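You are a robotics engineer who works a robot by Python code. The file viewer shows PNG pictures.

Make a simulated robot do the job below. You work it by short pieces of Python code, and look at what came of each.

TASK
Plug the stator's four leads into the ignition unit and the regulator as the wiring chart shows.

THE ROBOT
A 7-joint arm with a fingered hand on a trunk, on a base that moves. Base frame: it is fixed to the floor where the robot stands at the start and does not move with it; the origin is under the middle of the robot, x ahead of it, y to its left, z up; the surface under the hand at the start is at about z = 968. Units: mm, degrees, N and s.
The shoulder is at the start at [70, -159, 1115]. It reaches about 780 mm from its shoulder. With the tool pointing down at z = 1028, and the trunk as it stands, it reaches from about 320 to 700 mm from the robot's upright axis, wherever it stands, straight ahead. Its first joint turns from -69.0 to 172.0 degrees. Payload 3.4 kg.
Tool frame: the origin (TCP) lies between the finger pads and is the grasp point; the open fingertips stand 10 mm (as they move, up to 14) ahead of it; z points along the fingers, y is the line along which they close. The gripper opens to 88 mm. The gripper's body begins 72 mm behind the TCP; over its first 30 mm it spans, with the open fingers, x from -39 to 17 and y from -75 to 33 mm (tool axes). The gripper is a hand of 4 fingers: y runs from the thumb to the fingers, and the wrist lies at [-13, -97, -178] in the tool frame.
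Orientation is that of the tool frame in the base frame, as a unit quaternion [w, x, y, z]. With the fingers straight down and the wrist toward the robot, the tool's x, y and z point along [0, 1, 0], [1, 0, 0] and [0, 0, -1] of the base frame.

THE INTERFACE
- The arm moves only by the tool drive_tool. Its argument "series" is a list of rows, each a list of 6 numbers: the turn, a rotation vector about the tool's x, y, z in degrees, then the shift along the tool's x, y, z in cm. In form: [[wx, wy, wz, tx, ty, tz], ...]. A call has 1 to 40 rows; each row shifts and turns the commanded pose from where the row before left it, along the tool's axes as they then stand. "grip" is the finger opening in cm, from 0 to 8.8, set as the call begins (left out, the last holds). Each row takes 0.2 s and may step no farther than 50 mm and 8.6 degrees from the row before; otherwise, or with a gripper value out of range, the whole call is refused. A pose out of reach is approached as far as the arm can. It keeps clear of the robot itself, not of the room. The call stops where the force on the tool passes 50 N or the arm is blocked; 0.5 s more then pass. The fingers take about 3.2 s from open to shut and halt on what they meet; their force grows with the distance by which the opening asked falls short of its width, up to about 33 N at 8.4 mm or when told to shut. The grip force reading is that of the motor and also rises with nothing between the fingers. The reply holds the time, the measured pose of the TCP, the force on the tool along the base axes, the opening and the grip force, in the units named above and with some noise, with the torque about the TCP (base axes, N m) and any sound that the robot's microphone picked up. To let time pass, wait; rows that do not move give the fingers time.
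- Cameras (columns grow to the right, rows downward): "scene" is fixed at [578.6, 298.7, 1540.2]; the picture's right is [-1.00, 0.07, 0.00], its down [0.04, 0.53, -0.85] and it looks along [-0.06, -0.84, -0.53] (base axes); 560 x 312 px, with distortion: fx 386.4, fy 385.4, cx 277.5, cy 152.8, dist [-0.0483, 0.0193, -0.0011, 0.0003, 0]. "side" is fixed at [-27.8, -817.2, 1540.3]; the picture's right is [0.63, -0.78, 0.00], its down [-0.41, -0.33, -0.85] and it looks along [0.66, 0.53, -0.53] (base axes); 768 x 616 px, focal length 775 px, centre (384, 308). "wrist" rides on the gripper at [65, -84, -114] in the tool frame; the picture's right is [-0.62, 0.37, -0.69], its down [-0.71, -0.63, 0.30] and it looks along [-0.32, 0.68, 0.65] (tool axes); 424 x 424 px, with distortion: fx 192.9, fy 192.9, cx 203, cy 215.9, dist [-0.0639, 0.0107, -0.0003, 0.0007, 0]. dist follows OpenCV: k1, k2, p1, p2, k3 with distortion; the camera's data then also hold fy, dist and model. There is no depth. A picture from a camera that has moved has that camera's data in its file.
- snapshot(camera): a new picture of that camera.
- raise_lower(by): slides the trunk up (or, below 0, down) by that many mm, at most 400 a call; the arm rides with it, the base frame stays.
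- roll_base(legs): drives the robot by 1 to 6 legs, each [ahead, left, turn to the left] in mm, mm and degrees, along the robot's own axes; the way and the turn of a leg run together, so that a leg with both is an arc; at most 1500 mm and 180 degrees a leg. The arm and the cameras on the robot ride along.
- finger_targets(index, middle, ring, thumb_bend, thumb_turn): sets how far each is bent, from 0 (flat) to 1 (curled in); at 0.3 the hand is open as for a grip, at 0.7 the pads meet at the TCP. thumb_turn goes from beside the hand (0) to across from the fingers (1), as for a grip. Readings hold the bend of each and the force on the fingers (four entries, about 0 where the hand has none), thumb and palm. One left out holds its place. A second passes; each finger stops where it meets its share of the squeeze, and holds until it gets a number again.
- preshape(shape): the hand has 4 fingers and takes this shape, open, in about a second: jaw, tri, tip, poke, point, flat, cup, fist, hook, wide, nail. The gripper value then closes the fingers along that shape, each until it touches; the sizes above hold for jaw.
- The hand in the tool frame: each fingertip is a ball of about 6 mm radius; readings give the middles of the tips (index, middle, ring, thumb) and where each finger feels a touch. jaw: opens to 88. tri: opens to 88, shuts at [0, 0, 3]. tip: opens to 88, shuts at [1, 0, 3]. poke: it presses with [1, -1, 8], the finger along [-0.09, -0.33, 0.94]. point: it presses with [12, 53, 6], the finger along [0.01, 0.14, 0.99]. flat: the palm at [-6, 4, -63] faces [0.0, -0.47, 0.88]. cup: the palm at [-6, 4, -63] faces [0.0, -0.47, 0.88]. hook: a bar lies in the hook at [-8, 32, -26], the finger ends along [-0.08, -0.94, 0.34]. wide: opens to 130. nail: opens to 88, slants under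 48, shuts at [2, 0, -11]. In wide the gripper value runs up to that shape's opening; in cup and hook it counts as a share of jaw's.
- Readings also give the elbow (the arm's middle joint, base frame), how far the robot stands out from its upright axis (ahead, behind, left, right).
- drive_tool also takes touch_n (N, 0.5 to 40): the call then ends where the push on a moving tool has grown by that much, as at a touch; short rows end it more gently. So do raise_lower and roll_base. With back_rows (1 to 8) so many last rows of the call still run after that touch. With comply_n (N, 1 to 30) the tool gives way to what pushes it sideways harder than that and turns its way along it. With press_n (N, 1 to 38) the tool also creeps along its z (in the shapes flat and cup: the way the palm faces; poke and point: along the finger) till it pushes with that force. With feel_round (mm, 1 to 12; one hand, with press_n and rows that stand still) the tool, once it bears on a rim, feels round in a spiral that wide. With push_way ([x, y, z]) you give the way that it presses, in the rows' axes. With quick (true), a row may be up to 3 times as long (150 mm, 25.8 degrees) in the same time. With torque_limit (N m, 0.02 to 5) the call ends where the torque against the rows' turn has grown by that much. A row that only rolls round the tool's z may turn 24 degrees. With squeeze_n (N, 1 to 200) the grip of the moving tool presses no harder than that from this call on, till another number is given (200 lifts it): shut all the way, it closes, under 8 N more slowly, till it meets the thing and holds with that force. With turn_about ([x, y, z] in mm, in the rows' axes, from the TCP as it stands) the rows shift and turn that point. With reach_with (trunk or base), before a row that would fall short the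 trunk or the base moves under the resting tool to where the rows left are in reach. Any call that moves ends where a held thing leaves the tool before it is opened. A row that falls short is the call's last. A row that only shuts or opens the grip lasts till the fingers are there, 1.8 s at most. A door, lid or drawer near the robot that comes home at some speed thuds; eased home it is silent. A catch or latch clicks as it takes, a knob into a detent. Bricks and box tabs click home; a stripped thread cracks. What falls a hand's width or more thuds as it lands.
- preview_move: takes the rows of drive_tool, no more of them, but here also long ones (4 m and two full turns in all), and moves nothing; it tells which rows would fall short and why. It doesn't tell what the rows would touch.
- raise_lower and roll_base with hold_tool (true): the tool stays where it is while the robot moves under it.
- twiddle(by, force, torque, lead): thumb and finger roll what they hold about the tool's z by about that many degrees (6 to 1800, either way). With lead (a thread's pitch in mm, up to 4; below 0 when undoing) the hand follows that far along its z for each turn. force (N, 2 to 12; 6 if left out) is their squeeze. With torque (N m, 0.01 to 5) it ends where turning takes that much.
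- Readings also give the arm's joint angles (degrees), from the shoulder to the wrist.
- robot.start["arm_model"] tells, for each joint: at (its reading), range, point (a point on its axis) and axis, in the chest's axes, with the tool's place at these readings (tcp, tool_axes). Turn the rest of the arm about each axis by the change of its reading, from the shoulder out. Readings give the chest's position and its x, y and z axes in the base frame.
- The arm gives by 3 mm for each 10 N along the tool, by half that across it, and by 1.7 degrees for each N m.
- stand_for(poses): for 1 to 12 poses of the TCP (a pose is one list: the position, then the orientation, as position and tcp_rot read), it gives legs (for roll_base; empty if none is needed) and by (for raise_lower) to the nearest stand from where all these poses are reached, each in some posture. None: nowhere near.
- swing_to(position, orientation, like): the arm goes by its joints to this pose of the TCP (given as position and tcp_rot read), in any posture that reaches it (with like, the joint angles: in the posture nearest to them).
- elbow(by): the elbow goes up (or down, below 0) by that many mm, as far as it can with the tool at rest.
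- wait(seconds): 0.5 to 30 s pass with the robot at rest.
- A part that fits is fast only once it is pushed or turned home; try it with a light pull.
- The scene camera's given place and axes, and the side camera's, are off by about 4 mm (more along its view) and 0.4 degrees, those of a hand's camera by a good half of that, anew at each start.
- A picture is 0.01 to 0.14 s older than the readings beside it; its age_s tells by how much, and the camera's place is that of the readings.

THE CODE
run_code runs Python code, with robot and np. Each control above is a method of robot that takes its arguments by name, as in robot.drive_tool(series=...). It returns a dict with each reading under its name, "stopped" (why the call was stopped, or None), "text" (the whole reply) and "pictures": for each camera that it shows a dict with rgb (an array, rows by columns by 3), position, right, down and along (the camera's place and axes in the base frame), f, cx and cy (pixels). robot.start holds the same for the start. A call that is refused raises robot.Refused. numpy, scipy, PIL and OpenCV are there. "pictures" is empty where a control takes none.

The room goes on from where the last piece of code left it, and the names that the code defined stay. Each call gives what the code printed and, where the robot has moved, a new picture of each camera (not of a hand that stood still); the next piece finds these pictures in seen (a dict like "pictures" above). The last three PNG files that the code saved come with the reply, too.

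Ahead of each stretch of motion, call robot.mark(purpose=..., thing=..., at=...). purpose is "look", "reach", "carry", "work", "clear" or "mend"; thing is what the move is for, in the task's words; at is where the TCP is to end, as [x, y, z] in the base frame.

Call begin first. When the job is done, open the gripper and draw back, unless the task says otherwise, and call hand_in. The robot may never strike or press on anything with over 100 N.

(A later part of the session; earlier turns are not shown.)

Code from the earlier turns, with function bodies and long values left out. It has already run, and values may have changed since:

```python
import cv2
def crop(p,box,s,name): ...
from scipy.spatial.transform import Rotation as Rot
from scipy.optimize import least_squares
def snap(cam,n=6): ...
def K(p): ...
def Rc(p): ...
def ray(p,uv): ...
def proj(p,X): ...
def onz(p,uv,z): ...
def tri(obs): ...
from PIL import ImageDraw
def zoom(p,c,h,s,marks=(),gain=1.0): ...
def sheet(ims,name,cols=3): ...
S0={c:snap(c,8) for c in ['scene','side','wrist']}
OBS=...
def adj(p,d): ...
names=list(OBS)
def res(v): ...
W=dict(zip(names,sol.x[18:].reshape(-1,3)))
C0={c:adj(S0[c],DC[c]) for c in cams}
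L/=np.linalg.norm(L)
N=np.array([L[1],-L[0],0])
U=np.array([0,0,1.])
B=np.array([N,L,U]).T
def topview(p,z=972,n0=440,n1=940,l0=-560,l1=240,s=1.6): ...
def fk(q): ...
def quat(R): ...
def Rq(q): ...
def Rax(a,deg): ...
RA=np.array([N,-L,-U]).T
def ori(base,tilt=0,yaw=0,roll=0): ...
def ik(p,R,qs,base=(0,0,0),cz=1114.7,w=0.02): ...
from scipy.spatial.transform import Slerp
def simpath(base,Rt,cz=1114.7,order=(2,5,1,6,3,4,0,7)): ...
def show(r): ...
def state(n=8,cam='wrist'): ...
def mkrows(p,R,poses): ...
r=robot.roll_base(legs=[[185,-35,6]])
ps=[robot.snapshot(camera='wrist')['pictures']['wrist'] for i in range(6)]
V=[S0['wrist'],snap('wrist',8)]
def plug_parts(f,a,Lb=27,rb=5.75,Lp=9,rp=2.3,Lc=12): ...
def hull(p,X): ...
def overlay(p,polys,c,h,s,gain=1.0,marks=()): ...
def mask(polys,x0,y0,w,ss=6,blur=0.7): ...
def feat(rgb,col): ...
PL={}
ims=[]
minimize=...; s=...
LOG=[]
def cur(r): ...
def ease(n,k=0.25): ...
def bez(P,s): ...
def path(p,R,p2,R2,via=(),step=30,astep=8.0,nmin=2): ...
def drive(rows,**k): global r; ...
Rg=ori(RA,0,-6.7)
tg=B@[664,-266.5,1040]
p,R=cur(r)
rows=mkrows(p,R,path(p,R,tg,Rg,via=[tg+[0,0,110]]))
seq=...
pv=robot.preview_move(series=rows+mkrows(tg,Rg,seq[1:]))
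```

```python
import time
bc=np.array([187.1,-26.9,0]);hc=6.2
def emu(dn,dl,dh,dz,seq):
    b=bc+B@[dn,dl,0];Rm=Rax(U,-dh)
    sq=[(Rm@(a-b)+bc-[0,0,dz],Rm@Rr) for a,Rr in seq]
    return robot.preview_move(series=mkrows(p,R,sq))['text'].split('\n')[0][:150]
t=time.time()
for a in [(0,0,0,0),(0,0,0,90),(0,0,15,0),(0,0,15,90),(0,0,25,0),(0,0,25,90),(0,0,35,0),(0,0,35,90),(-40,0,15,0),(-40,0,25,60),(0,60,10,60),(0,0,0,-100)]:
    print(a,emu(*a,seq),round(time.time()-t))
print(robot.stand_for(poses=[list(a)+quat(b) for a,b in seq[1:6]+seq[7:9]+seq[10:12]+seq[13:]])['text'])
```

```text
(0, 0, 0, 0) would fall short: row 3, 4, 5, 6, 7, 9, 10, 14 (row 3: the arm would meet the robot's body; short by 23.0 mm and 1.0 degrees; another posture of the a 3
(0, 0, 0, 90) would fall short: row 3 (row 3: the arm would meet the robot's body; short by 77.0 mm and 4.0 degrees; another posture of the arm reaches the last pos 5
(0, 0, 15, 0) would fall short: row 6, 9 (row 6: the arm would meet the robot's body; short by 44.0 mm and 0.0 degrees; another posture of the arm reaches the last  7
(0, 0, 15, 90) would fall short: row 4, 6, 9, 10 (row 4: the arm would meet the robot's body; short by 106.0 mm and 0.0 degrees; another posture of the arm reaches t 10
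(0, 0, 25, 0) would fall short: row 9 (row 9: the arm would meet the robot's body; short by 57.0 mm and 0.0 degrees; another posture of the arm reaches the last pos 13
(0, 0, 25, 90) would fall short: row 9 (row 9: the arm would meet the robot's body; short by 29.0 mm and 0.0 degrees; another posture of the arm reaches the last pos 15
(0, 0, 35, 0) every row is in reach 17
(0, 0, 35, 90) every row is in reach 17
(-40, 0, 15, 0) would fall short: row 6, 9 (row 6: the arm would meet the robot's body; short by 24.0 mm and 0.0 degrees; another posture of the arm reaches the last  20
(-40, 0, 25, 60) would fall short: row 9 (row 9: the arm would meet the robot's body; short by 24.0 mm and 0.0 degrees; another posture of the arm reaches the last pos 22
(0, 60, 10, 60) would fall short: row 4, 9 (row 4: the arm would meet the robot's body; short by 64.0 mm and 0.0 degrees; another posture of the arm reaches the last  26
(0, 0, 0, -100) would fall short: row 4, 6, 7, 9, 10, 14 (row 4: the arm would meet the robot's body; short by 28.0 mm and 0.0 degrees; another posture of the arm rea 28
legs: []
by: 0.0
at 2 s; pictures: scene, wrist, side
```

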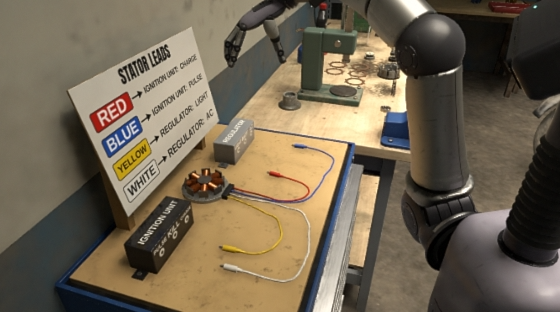

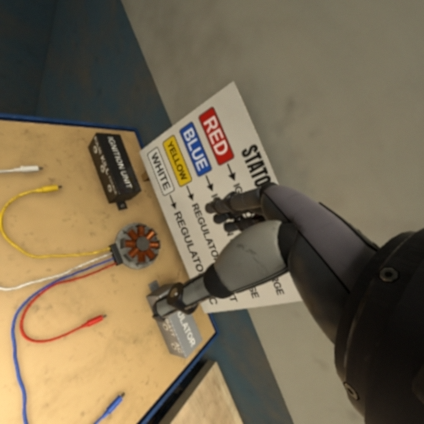

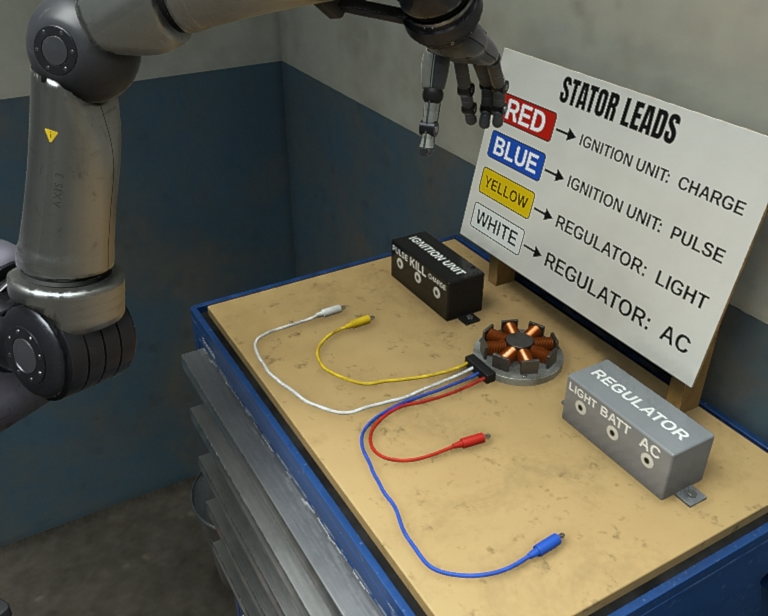

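```python
base=(187.1,-26.9,6.2)
def ik_j(p,R,qs,j,val,cz=1115.5):
    Rb=Rax(U,base[2]);pc=Rb.T@(np.array(p)-[base[0],base[1],cz]);Rr=Rb.T@R
    def f(q):
        a,b,P_=fk(q);return np.r_[a-pc,np.degrees(Rot.from_matrix(b.T@Rr).as_rotvec())*3,(q[j]-val)]
    s=least_squares(f,qs);return s.x,np.linalg.norm(s.fun),Rb@fk(s.x)[2][3]+[base[0],base[1],cz]
for k in [0,1,2,4,5,8,10,11,13]:
    print(seq[k][0]@B)
    q=np.array([140,0,-40,100,150,40,-70.])
    for j2 in [-15,0,15,30,45,60,75]:
        q2,e,el=ik_j(*seq[k],q,1,j2)
        if e<1: q=q2;print('   ',np.round(q),np.round(el@B))
```

```text
[ 664.  -266.5 1040. ]
    [ 111.  -15.  -90.  110.  228.   56. -145.] [ 528.   92. 1218.]
    [  69.    0. -127.  110.  266.   96. -161.] [ 567.   38. 1032.]
    [  53.   15. -139.  110.  282.  117. -160.] [560. -42. 974.]
    [  41.   30. -147.  110.  300.  134. -152.] [ 541. -123.  954.]
    [  30.   45. -151.  110.  326.  146. -134.] [ 516. -197.  965.]
    [  16.   60. -152.  110.  364.  150. -104.] [ 487. -258. 1000.]
    [ -10.   75. -139.  110.  401.  143.  -75.] [ 456. -304. 1059.]
[ 664. -266.  965.]
    [  96.  -15.  -90.  114.  246.   56. -149.] [ 544.  101. 1144.]
    [  52.    0. -126.  114.  280.  100. -155.] [535.  21. 958.]
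    [  35.   15. -137.  114.  298.  120. -147.] [512. -68. 912.]
    [  22.   30. -144.  114.  320.  135. -133.] [ 487. -152.  908.]
    [   9.   45. -147.  114.  350.  142. -109.] [ 463. -226.  936.]
    [  -7.   60. -145.  114.  383.  140.  -81.] [ 441. -284.  989.]
    [ -47.   75. -120.  114.  413.  128.  -60.] [ 423. -323. 1073.]
[ 630. -170. 1060.]
    [164. -15. -41. 123. 160.  49. -87.] [ 378.   28. 1375.]
    [175.   0. -30. 123. 138.  58. -68.] [ 369.  -55. 1393.]
    [182.  15. -23. 123. 124.  71. -57.] [ 370. -132. 1384.]
    [188.  30. -17. 123. 113.  84. -49.] [ 380. -199. 1356.]
    [193.  45. -12. 123. 104.  98. -44.] [ 396. -252. 1311.]
    [198.  60.  -8. 123.  97. 113. -42.] [ 418. -288. 1255.]
    [202.  75.  -5. 123.  88. 127. -41.] [ 443. -305. 1192.]
[766. -23. 990.]
    [133. -15. -32.  85. 176.  64. -77.] [ 485.   86. 1285.]
    [139.   0. -14.  85. 152.  69. -60.] [ 502.   23. 1311.]
    [141.  15.   2.  85. 132.  78. -49.] [ 522.  -40. 1309.]
    [138.  30.  19.  85. 114.  90. -41.] [ 543.  -97. 1282.]
    [126.  45.  45.  85.  96. 106. -36.] [ 565. -144. 1226.]
[675.   3. 965.]
    [148. -15. -13. 108. 163.  58. -57.] [ 438.   72. 1330.]
    [150.   0.  -2. 108. 144.  64. -42.] [ 467.   11. 1343.]
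    [149.  15.   8. 108. 129.  74. -31.] [ 496.  -50. 1333.]
    [145.  30.  21. 108. 116.  87. -23.] [ 525. -105. 1302.]
    [134.  45.  39. 108. 104. 102. -17.] [ 552. -152. 1246.]
[655.  48. 965.]
    [149. -15.  -4. 107. 161.  63. -49.] [ 431.   73. 1334.]
    [149.   0.   7. 107. 144.  70. -35.] [ 467.   16. 1340.]
    [145.  15.  18. 107. 129.  80. -24.] [ 505.  -40. 1325.]
    [138.  30.  33. 107. 116.  93. -15.] [ 542.  -91. 1285.]
    [118.  45.  60. 107. 101. 113.  -8.] [ 576. -134. 1205.]
[ 766. -404.  990.]
    [ 136.   30.  -57.   70.  166.   44. -109.] [ 545. -128. 1271.]
    [156.  45. -38.  70. 121.  57. -88.] [ 500. -208. 1277.]
    [172.  60. -26.  70.  93.  73. -82.] [ 472. -265. 1240.]
    [188.  75. -19.  70.  71.  88. -84.] [ 460. -298. 1183.]
[ 642. -420.  965.]
    [ 110.   15.  -85.  102.  249.   39. -175.] [ 584.  -40. 1204.]
    [163.  30. -64. 102. 125.  31. -84.] [ 463. -172. 1332.]
    [197.  45. -61. 102.  90.  59. -72.] [ 381. -275. 1292.]
    [260.  60. -80. 102.  59.  95. -82.] [ 337. -344. 1142.]
[766.  74. 990.]
    [130. -15. -19.  72. 170.  77. -64.] [ 489.   95. 1272.]
    [133.  -0.   2.  72. 147.  83. -50.] [ 518.   40. 1285.]
    [129.  15.  23.  72. 125.  93. -40.] [ 549.  -15. 1269.]
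    [116.  30.  54.  72. 100. 110. -33.] [ 582.  -63. 1214.]
at 2 s; pictures: none, as the robot has not moved
```

```python
qn=np.array(r['joint angles']);cz=1115.5+80
for k in range(len(seq)):
    out=[]
    for j5 in [110,130]:
        q2,e,el=ik_j(*seq[k],np.array([150,20,-30,100,130,60,-60.]),4,j5,cz);out.append((np.round(q2),round(e,1)))
    print(seq[k][0]@B,*out)
qt,e,el=ik_j(tg,Rg,np.array([150,20,-30,100,130,60,-60.]),4,132,cz);print(qt)
Rb=Rax(U,base[2])
for s in np.linspace(0,1,11):
    a,b,P_=fk(qn+(qt-qn)*s);a=Rb@a+[base[0],base[1],cz];b=Rb@b
    print(round(s,1),np.round(a@B),np.round((a+b@[0,60,5])@B),np.round((a+b@[65,-84,-114])@B))
```

```text
[ 664.  -266.5 1040. ] (array([169.,  31., -36., 114., 110.,  59., -49.]), np.float64(0.0)) (array([156.,  16., -42., 114., 130.,  43., -61.]), np.float64(0.0))
[ 664. -266.  965.] (array([151.,  30., -35., 113., 110.,  44., -41.]), np.float64(0.0)) (array([141.,  18., -41., 113., 130.,  31., -53.]), np.float64(0.0))
[ 630. -170. 1060.] (array([175.,  27., -21., 128., 110.,  67., -40.]), np.float64(0.0)) (array([165.,   5., -29., 128., 130.,  47., -53.]), np.float64(0.0))
[ 700.  -23. 1000.] (array([138.,  33.,  18., 105., 110.,  82., -24.]), np.float64(0.0)) (array([142.,  12.,   0., 105., 130.,  64., -35.]), np.float64(0.0))
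[766. -23. 990.] (array([128.,  31.,  20.,  86., 110.,  83., -34.]), np.float64(0.0)) (array([131.,  15.,   1.,  86., 130.,  69., -42.]), np.float64(0.0))
[675.   3. 965.] (array([132.,  30.,  21., 107., 110.,  79., -16.]), np.float64(0.0)) (array([137.,   9.,   4., 107., 130.,  61., -27.]), np.float64(0.0))
[ 630. -170. 1060.] (array([175.,  27., -21., 128., 110.,  67., -40.]), np.float64(0.0)) (array([165.,   5., -29., 128., 130.,  47., -53.]), np.float64(0.0))
[ 766. -307.  990.] (array([148.,  43., -26.,  85., 110.,  55., -63.]), np.float64(0.0)) (array([139.,  32., -35.,  85., 130.,  44., -71.]), np.float64(0.0))
[655.  48. 965.] (array([126.,  29.,  32., 106., 110.,  85.,  -9.]), np.float64(0.0)) (array([135.,   8.,  13., 106., 130.,  67., -20.]), np.float64(0.0))
[ 630. -170. 1060.] (array([175.,  27., -21., 128., 110.,  67., -40.]), np.float64(0.0)) (array([165.,   5., -29., 128., 130.,  47., -53.]), np.float64(0.0))
[ 766. -404.  990.] (array([150.,  54., -32.,  71., 110.,  53., -77.]), np.float64(0.0)) (array([140.,  45., -39.,  71., 130.,  44., -84.]), np.float64(0.0))
[ 642. -420.  965.] (array([154.,  39., -59., 101., 110.,  25., -65.]), np.float64(0.0)) (array([143.,  34., -60., 101., 130.,  17., -78.]), np.float64(0.0))
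[ 630. -170. 1060.] (array([175.,  27., -21., 128., 110.,  67., -40.]), np.float64(0.0)) (array([165.,   5., -29., 128., 130.,  47., -53.]), np.float64(0.0))
[766.  74. 990.] (array([116.,  23.,  36.,  72., 110.,  93., -31.]), np.float64(0.0)) (array([122.,  10.,  15.,  72., 130.,  81., -38.]), np.float64(0.0))
[155.24  14.92 -42.94 113.87 132.    41.86 -62.45]
0.0 [ 681. -186. 1382.] [ 735. -159. 1377.] [ 577. -167. 1496.]
0.1 [ 735. -180. 1369.] [ 790. -157. 1374.] [ 615. -161. 1466.]
0.2 [ 781. -180. 1356.] [ 837. -166. 1371.] [ 652. -154. 1440.]
0.3 [ 817. -189. 1340.] [ 873. -186. 1361.] [ 686. -148. 1415.]
0.4 [ 842. -206. 1317.] [ 896. -216. 1341.] [ 717. -147. 1390.]
0.5 [ 853. -228. 1283.] [ 903. -253. 1306.] [ 743. -151. 1362.]
0.6 [ 849. -252. 1240.] [ 892. -290. 1258.] [ 763. -158. 1330.]
0.7 [ 827. -272. 1188.] [ 861. -320. 1200.] [ 774. -169. 1292.]
0.8 [ 788. -283. 1133.] [ 809. -339. 1137.] [ 774. -179. 1248.]
0.9 [ 732. -282. 1081.] [ 740. -342. 1080.] [ 762. -187. 1201.]
1.0 [ 664. -266. 1040.] [ 657. -326. 1035.] [ 738. -191. 1154.]
at 2 s; pictures: none, as the robot has not moved
```

```python
cz=1115.5+90
hp=np.array([[0,60,5],[0,-57,5],[-39,40,-30],[20,40,-30],[65,-84,-114],[0,0,10]])
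def clear(qa,qb):
    m=1e9;zl=1e9;tr=[]
    for s in np.linspace(0,1,21):
        a,b,P_=fk(qa+(qb-qa)*s);a=Rb@a+[base[0],base[1],cz];b=Rb@b
        X=(a+hp@b.T)@B;m=min(m,(867+(X[:,2]-1041)*56/256-X[:,0]).min());zl=min(zl,X[:,2].min());tr.append(a@B)
    return round(m),round(zl),np.round(tr[::4])
for pos,yaw,roll in [([664,-266,1040],-6.7,0),([640,-280,1060],10,0),([630,-290,1080],20,10),([620,-290,1080],-6.7,0),([640,-280,1070],-6.7,-15)]:
    for j5 in [80,95,110]:
        qt,e,el=ik_j(B@pos,ori(RA,0,yaw,roll),np.array([150,20,-30,100,110,60,-60.]),4,j5,cz)
        c=clear(qn,qt);print(pos,yaw,roll,np.round(qt),c[0],c[1])
qt,e,el=ik_j(tg,Rg,np.array([150,20,-30,100,110,60,-60.]),4,112,cz);print(qt,clear(qn,qt))
```

```text
[664, -266, 1040] -6.7 0 [204.  65. -39. 114.  80.  96. -45.] 56 1030
[664, -266, 1040] -6.7 0 [181.  47. -33. 114.  95.  75. -44.] 31 1030
[664, -266, 1040] -6.7 0 [167.  30. -36. 114. 110.  57. -48.] 24 1030
[640, -280, 1060] 10 0 [208.  49. -47. 124.  80.  79. -59.] 87 1050
[640, -280, 1060] 10 0 [183.  30. -44. 124.  95.  52. -57.] 65 1050
[640, -280, 1060] 10 0 [168.  16. -48. 124. 110.  34. -63.] 56 1050
[630, -290, 1080] 20 10 [241.  53. -62. 121.  80.  88. -83.] 149 1065
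[630, -290, 1080] 20 10 [210.  39. -52. 121.  95.  63. -82.] 109 1065
[630, -290, 1080] 20 10 [191.  26. -53. 121. 110.  44. -87.] 92 1065
[620, -290, 1080] -6.7 0 [226.  58. -52. 121.  80. 102. -51.] 113 1070
[620, -290, 1080] -6.7 0 [197.  40. -43. 121.  95.  77. -50.] 80 1070
[620, -290, 1080] -6.7 0 [179.  24. -45. 121. 110.  57. -55.] 67 1070
[640, -280, 1070] -6.7 -15 [190.  55. -31. 120.  80.  99. -38.] 44 1050
[640, -280, 1070] -6.7 -15 [172.  33. -32. 120.  95.  75. -37.] 33 1050
[640, -280, 1070] -6.7 -15 [159.  16. -38. 120. 110.  55. -42.] 30 1050
[165.36  28.67 -36.66 113.99 112.    54.5  -49.32] (23, 1030, array([[ 681., -186., 1392.],
       [ 780., -198., 1356.],
       [ 838., -231., 1306.],
       [ 842., -272., 1223.],
       [ 781., -290., 1119.],
       [ 664., -266., 1040.]]))
at 2 s; pictures: none, as the robot has not moved
```

```python
def design(dz,j5t=125,n=18,pw=1.0):
    cz=1115.5+dz;o=np.array([base[0],base[1],cz])
    qt,e,el=ik_j(tg,Rg,np.array([150,20,-30,100,110,60,-60.]),4,j5t,cz)
    ps=p+[0,0,dz];out=[];qs=[]
    for s in ease(n,0.2):
        ql=qn+(qt-qn)*s;ql[4]=qn[4]+(qt[4]-qn[4])*s**pw
        t=bez([ps,(ps+tg)/2+N*40,tg],s)
        def f(x):
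            q=np.r_[x,ql[4:]];return np.r_[Rb@fk(q)[0]+o-t,(x-ql[:4])*0.05,max(0,x[0]-165)]
        x=least_squares(f,ql[:4]).x;q=np.r_[x,ql[4:]];qs.append(q)
        out.append((t-[0,0,dz],Rot.from_matrix(Rb@fk(q)[1]).as_matrix()))
    out[-1]=(tg-[0,0,dz],Rg)
    return out,np.array(qs)
for dz in [0,80]:
  for pw in [1,1.6]:
    out,qs=design(dz,pw=pw,n=20)
    rows=mkrows(p,R,out+[(a-[0,0,dz],b) for a,b in seq[1:]])
    print(dz,pw,np.linalg.norm(np.array(rows)[:20,:3],axis=1).max(),robot.preview_move(series=rows)['text'].split('\n')[0])
print(np.round(qs[::2]));print([np.round(b[:,2]@B,2) for a,b in out[::3]])
```

```text
0 1 10.81513098403844 would fall short: row 23, 24, 25, 26, 28, 29, 33 (row 23: the arm would meet the robot's body; short by 174.0 mm and 0.0 degrees; another posture of the arm reaches the last pose; with reach_with the robot looks for a place from which the rows are in reach)
0 1.6 11.62099936778795 would fall short: row 23, 24, 25, 26, 28, 29, 33 (row 23: the arm would meet the robot's body; short by 173.0 mm and 0.0 degrees; another posture of the arm reaches the last pose; with reach_with the robot looks for a place from which the rows are in reach)
80 1 8.812530032106181 would fall short: row 22 (row 22: the arm would meet the robot's body; short by 71.0 mm and 3.0 degrees; another posture of the arm reaches the last pose; with reach_with the robot looks for a place from which the rows are in reach)
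80 1.6 10.604891961126492 would fall short: row 22, 23, 24, 25, 26, 28, 29, 33 (row 22: the arm would meet the robot's body; short by 77.0 mm and 4.0 degrees; another posture of the arm reaches the last pose; with reach_with the robot looks for a place from which the rows are in reach)
[[165.  -3. -74.  75.  44. -85. -65.]
 [165.  -7. -75.  86.  46. -75. -64.]
 [165. -12. -74. 100.  50. -59. -63.]
 [165. -16. -72. 112.  57. -44. -63.]
 [165. -16. -68. 122.  66. -28. -62.]
 [165. -15. -62. 128.  76. -13. -61.]
 [165.  -9. -55. 130.  87.   3. -60.]
 [165.  -0. -48. 129. 100.  18. -59.]
 [164.  11. -44. 122. 113.  34. -58.]
 [160.  18. -41. 116. 123.  44. -58.]]
[array([-0.03, -0.1 , -0.99]), array([ 0.05, -0.1 , -0.99]), array([ 0.16, -0.12, -0.98]), array([ 0.21, -0.15, -0.97]), array([ 0.2 , -0.16, -0.97]), array([ 0.13, -0.09, -0.99]), array([ 0.02, -0.01, -1.  ])]
at 2 s; pictures: scene, wrist, side
```

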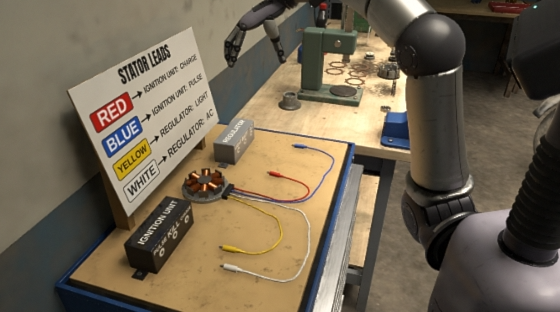

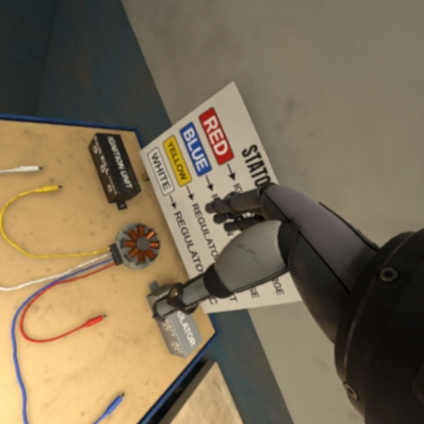

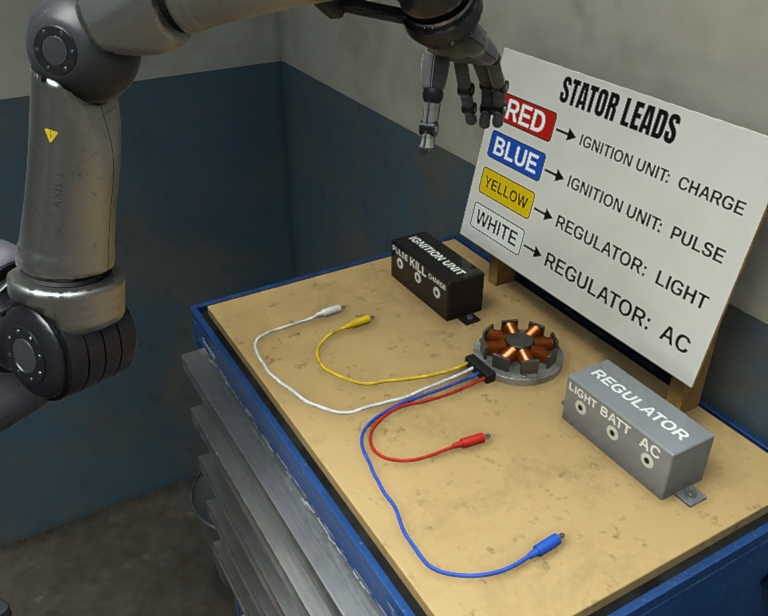

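```python
cz=1115.5+80
for qt in [[165,0,-48,129,100,18,-59],[163,5,-48,130,108,25,-59],[160,8,-48,130,110,28,-59],[158,10,-50,128,110,25,-59],[155,10,-50,125,115,25,-60]]:
    qt=np.array(qt,float);c=clear(qn,qt);b=Rb@fk(qt)[1]
    print(qt,c[0],c[1],c[2].tolist(),np.round(np.degrees(Rot.from_matrix(b@RA.T).as_rotvec())@B))
```

```text
[165.   0. -48. 129. 100.  18. -59.] 67 1091 [[681.0, -186.0, 1382.0], [746.0, -177.0, 1348.0], [787.0, -182.0, 1306.0], [795.0, -202.0, 1248.0], [760.0, -228.0, 1176.0], [679.0, -248.0, 1106.0]] [-8. -7. 28.]
[163.   5. -48. 130. 108.  25. -59.] 59 1057 [[681.0, -186.0, 1382.0], [753.0, -181.0, 1343.0], [796.0, -194.0, 1295.0], [798.0, -222.0, 1226.0], [747.0, -251.0, 1141.0], [642.0, -262.0, 1067.0]] [-5. -2. 16.]
[160.   8. -48. 130. 110.  28. -59.] 54 1033 [[681.0, -186.0, 1382.0], [756.0, -183.0, 1338.0], [800.0, -200.0, 1282.0], [798.0, -232.0, 1205.0], [738.0, -262.0, 1115.0], [620.0, -270.0, 1043.0]] [-4.  3. 12.]
[158.  10. -50. 128. 110.  25. -59.] 51 1024 [[681.0, -186.0, 1382.0], [756.0, -185.0, 1336.0], [800.0, -205.0, 1279.0], [799.0, -239.0, 1200.0], [741.0, -272.0, 1109.0], [625.0, -281.0, 1034.0]] [-3.  2. 11.]
[155.  10. -50. 125. 115.  25. -60.] 43 1024 [[681.0, -186.0, 1382.0], [760.0, -183.0, 1338.0], [808.0, -202.0, 1283.0], [810.0, -240.0, 1205.0], [753.0, -276.0, 1113.0], [636.0, -287.0, 1034.0]] [-4.  1.  8.]
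at 2 s; pictures: none, as the robot has not moved
```

```python
qt=np.array([162,6,-48,129,109,25,-59.]);cz=1115.5+85
a,b,_=fk(qt);a=Rb@a+[base[0],base[1],cz];b=Rot.from_matrix(Rb@b).as_matrix();print(a@B,clear(qn,qt)[:2])
robot.mark(purpose='reach',thing='red lead',at=[float(x) for x in B@[664,-266,972]])
r=robot.raise_lower(by=85);show(r)
r=robot.preshape(shape='nail');print(r['fingertips'],r['bend'])
r=robot.swing_to(position=[float(x) for x in a],orientation=[float(x) for x in quat(b)],like=[float(x) for x in qt]);print(r['text'])
p,R=cur(r)
print(robot.preview_move(series=mkrows(p,R,seq))['text'])
```

```text
[ 643.88 -263.9  1067.03] (57, 1057)
stop: None | t 3.5 | nlz [ 678.96 -188.88 1384.5 ] | F [-0.92 -0.68  0.1 ] | w 87.4 0.0 | q [169.5, 0.7, -70.6, 73.4, 44.0, -87.2, -65.3]
[[0.3, 47.3, 1.5], [-7.3, -3.2, -37.4], [-20.7, -5.3, -41.8], [-0.2, -49.8, 1.1]] [0.31, 0.92, 0.92, 0.33, 0.97]
time_s: 8.4
position: [504.3, -478.4, 1067.2]
tcp_rot: [0.039, 0.998, -0.053, 0.009]
force: [-0.4, 0.2, 0.5]
torque: [-0.03, -0.01, 0.01]
gripper_width: 85.9
finger_force: 0.1
shape: nail
bend: [0.31, 0.93, 0.95, 0.3, 0.97]
finger forces: [0.0, 0.1, 0.0, 0.0, 0.1, 0.0]
fingertips: [[0.3, 47.3, 1.5], [-7.2, -3.7, -39.3], [-20.2, -6.5, -46.7], [-0.2, -49.8, 1.1]]
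joint angles: [162.0, 5.7, -47.8, 128.4, 111.3, 25.5, -61.1]
elbow: [376.9, -210.0, 1456.5]
trunk travel left (down, up): [-822.0, 18.0]
robot x, y, heading: [180.8, -29.7, 6.1]
stands out: [375.0, 253.0, 252.0, 542.0]
chest position: [184.3, -25.9, 1198.8]
chest axes: [[0.9941, 0.1082, 0.0], [-0.1082, 0.9941, 0.0013], [0.0002, -0.0013, 1.0]]
every row is in reach
fingertips at the last pose, as now bent (base frame): [[724.0, -253.0, 988.0], [736.0, -203.0, 1029.0], [724.0, -195.0, 1036.0], [760.0, -162.0, 989.0]]
at 8 s; pictures: scene, wrist, side
```

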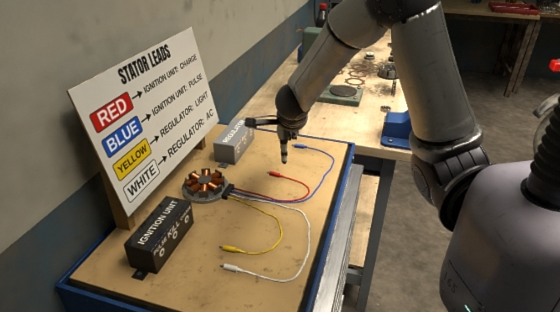

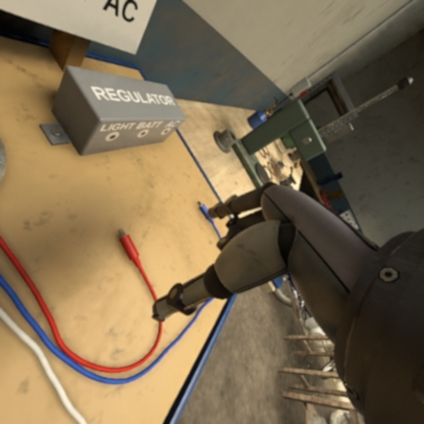

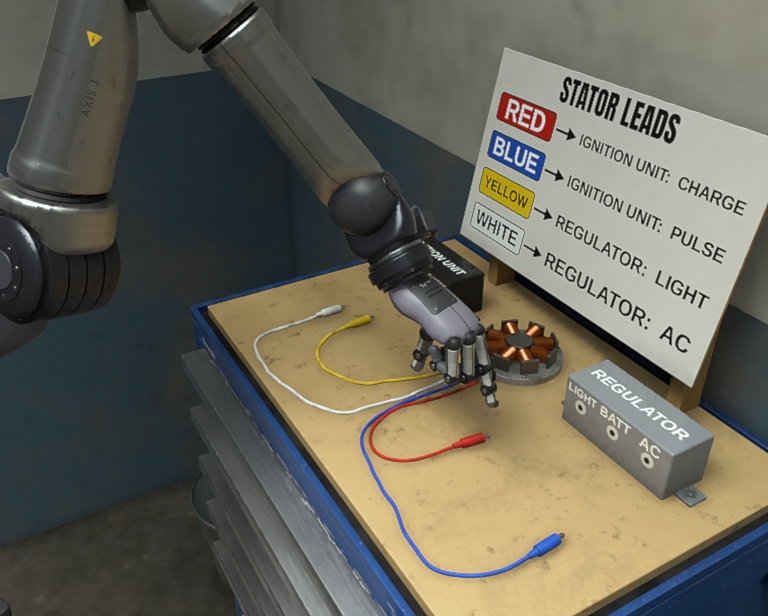

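```python
VS=[dict(r=robot.start,wrist=V[0]),dict(r=None,wrist=V[1])]
def keep(n=5):
    d=dict(r=r,wrist=snap('wrist',n),side=snap('side',3),scene=snap('scene',3));VS.append(d);return d
keep()
p,R=cur(r);tg=B@[664,-266.4,1000]
rows=mkrows(p,R,path(p,R,tg,Rg,via=[tg+[0,0,30]],nmin=9))
drive(rows,grip=2.4);print(r['fingertips'],r['bend'])
print(np.degrees(Rot.from_matrix(cur(r)[1]@RA.T).as_rotvec())@B)
keep()
def plugW(col):
    v=PL[col];a=Rax(U,v[2])@N;return B@[v[0],v[1],973.9]+a*v[3]/2,a
ims=[]
for d in VS[-2:]:
    w=d['wrist'];f,a=plugW('r')
    ims.append(overlay(w,[hull(w,x) for x in plug_parts(f,a,26,5.3)],proj(w,f),50,7))
    ims.append(zoom(w,proj(w,W['BATT']),50,7,proj(w,[W[k] for k in ['LIGHT','BATT','AC']])))
sheet(ims,'a.png',2)
zoom(VS[-1]['side'],(455,390),70,7,gain=1.3).save('b.png')
```

```text
stop: None | t 10.7 | nlz [ 665.38 -267.29 1001.1 ] | F [ 1.3  -0.03 -0.2 ] | w 24.8 0.0 | q [148.6, 18.0, -41.0, 113.5, 128.0, 36.9, -55.2]
[[1.6, 18.9, -11.4], [-7.1, -2.7, -39.9], [-20.2, -6.5, -46.7], [0.3, -19.8, -10.5]] [0.7, 0.93, 0.95, 0.5, 1.0]
[ 0.25 -0.07 -6.36]
at 11 s; pictures: scene, wrist, side, a.png, b.png
```

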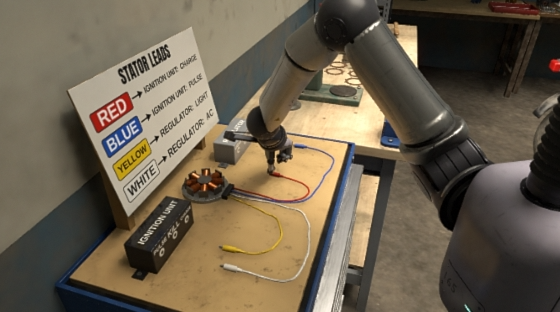

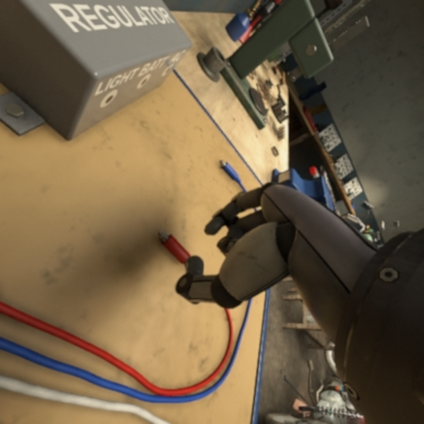

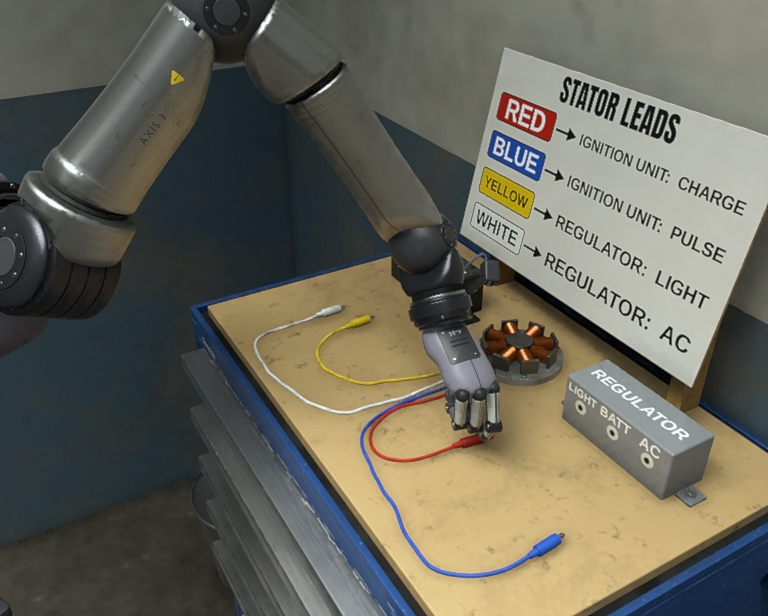

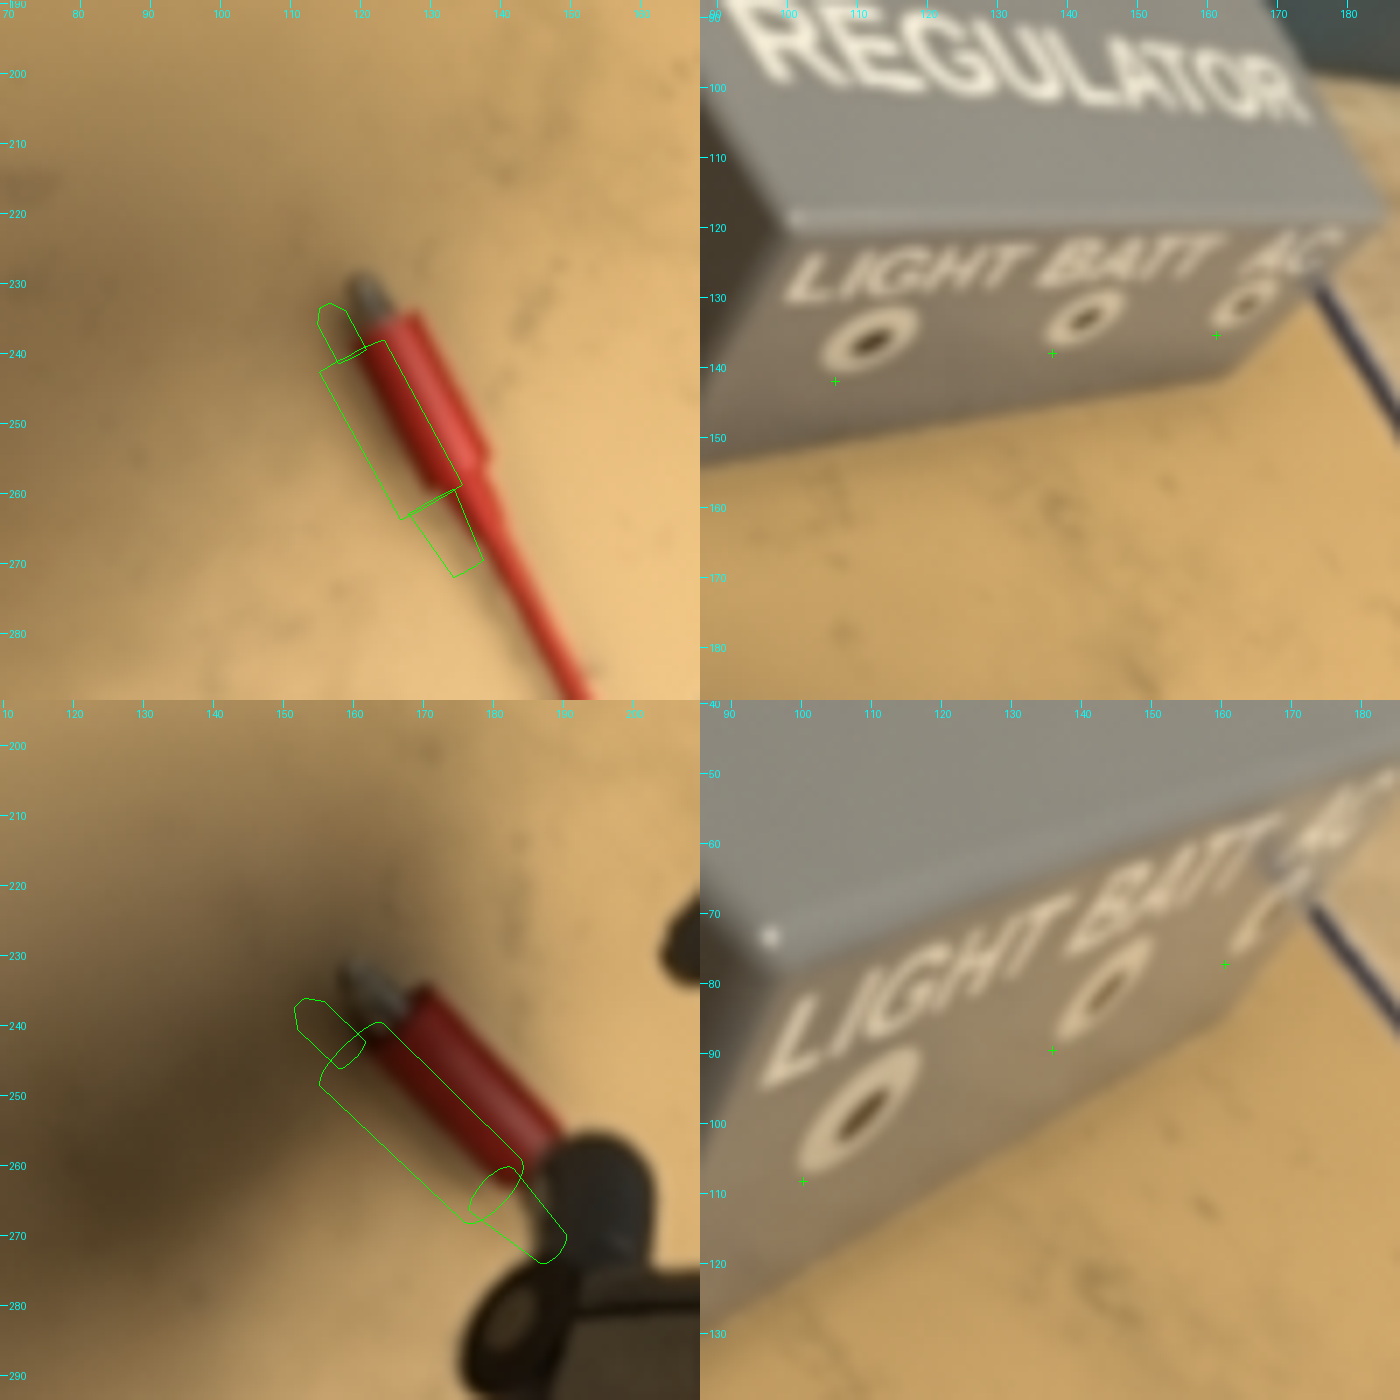

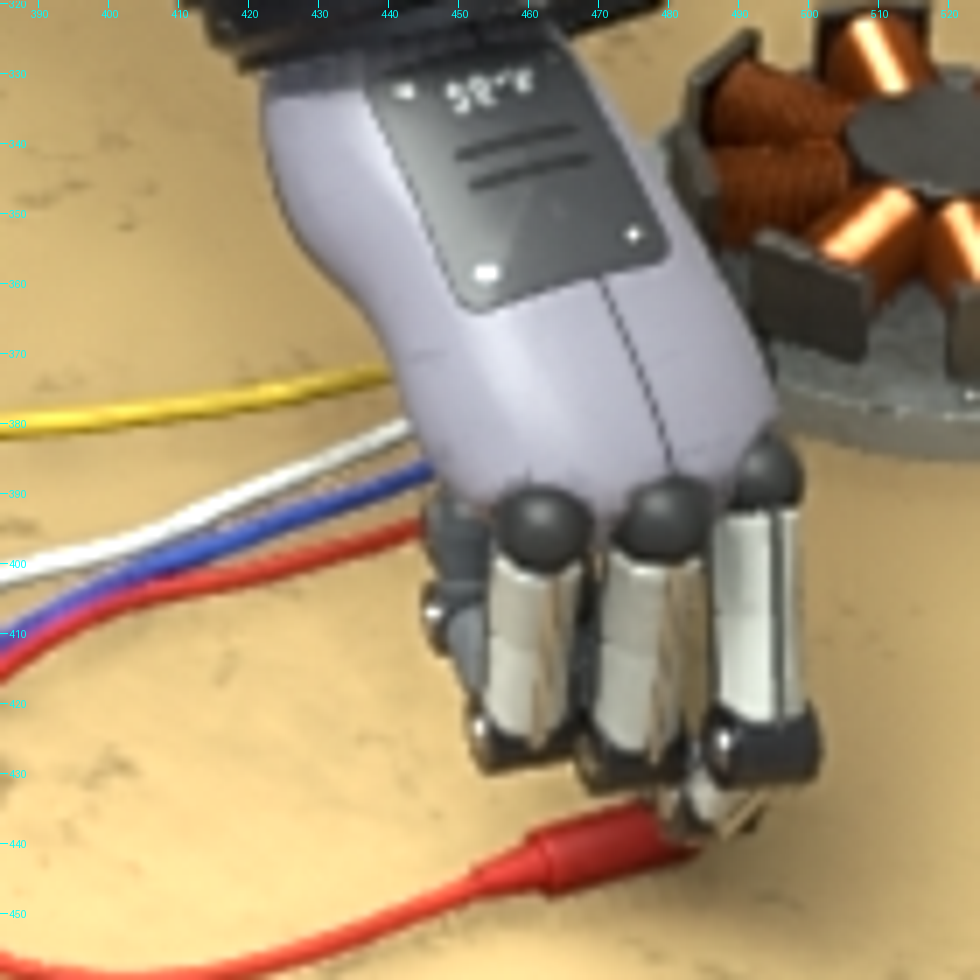

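```python
tt=np.linspace(0,2*np.pi,32,endpoint=False);circ=np.outer(np.cos(tt),L)+np.outer(np.sin(tt),U)
def ringfit(p,X,uv0,ro=7.3,ri=2.7,blur=0.9):
    c=proj(p,X);o=hull(p,X+circ*ro)-c;i_=hull(p,X+circ*ri)-c;big=hull(p,X+circ*(ro+1.8)-U*0.8)-c
    w=int(np.abs(big).max()*2+8);x0,y0=int(uv0[0])-w//2,int(uv0[1])-w//2
    F=cv2.getRectSubPix(p['rgb'].mean(2).astype(np.float32),(w,w),(x0+(w-1)/2,y0+(w-1)/2));wt=mask([big+uv0],x0,y0,w,blur=.5).ravel()
    def f(v):
        A=np.c_[mask([o+v],x0,y0,w,blur=blur).ravel(),mask([i_+v],x0,y0,w,blur=blur).ravel(),np.ones(w*w)]*wt[:,None]
        y=F.ravel()*wt;k=np.linalg.lstsq(A,y,rcond=None)[0];return ((A@k-y)**2).sum()
    v0=np.array(uv0,float)
    return minimize(f,v0,method='Nelder-Mead',options=dict(initial_simplex=[v0,v0+[.5,0],v0+[0,.5]],xatol=.02,fatol=1)).x
WO={0:{k:o['wrist'] for k,o in OBS.items() if 'wrist' in o},
2:dict(LIGHT=(111.9,136.4),BATT=(142.6,133.1),AC=(165.4,131.1),r_ftl=(101.1,118.2),r_fbr=(162.8,141.5),r_ftr=(186.1,117.1),r_tip=(119.6,228.1),r_c=(129.4,246.4)),
3:dict(LIGHT=(108.4,98.4),BATT=(143.4,81.1),AC=(166.2,70.5),r_ftl=(95.5,73.4),r_fbr=(160.5,85.2),r_tip=(158.8,230.6),r_c=(177.5,248.8))}
for v in WO:
    for k in WO[v]:
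        if k.isupper():
            u=ringfit(VS[v]['wrist'],W[k],WO[v][k]);print(v,k,u-WO[v][k],end=' | ')
            if np.linalg.norm(u-WO[v][k])<.7: WO[v][k]=u
for k in names[:6]:
    u=ringfit(C0['side'],W[k],OBS[k]['side'],blur=.6);print(k,u-OBS[k]['side'],end=' | ');OBS[k]['side']=u
sheet([zoom(VS[1]['wrist'],(110,175),70,5),zoom(VS[1]['wrist'],(140,350),70,5),zoom(VS[2]['wrist'],(75,120),70,5),zoom(VS[2]['wrist'],(205,210),35,10),zoom(VS[3]['wrist'],(50,115),50,7),zoom(VS[3]['wrist'],(230,170),35,10)],'a.png',3)
d=VS[3];p,R=cur(d['r']);w=d['wrist'];tips=np.array(d['r']['fingertips'])@R.T+p
sph=Rot.random(300,random_state=0).apply([1,0,0])
overlay(w,[hull(w,t+sph*6) for t in tips[[0,3]]],(205,255),60,8,gain=2.5).save('b.png')
for d in VS[2:]:
    p,R=cur(d['r']);print(R.T@(d['wrist']['position']-p))
```

```text
0 PULSE [ 0.45 -0.03] | 0 KILL [ 0.3  -0.03] | 0 CHARGE [0.2 0. ] | 0 LIGHT [0.06 0.08] | 0 BATT [0.1  0.05] | 0 AC [0.13 0.03] | 2 LIGHT [0.21 0.02] | 2 BATT [ 0.02 -0.02] | 2 AC [ 0.05 -0.13] | 3 LIGHT [0.37 0.4 ] | 3 BATT [0.13 0.21] | 3 AC [ 1.25 -0.5 ] | PULSE [-0.18  0.21] | KILL [-0.22 -0.02] | CHARGE [-0.2   0.23] | LIGHT [-0.11  0.19] | BATT [-0.09  0.35] | AC [-0.06  0.19] | [  64.81  -84.04 -114.19]
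[  64.6   -84.66 -112.97]
at 11 s; pictures: b.png
```

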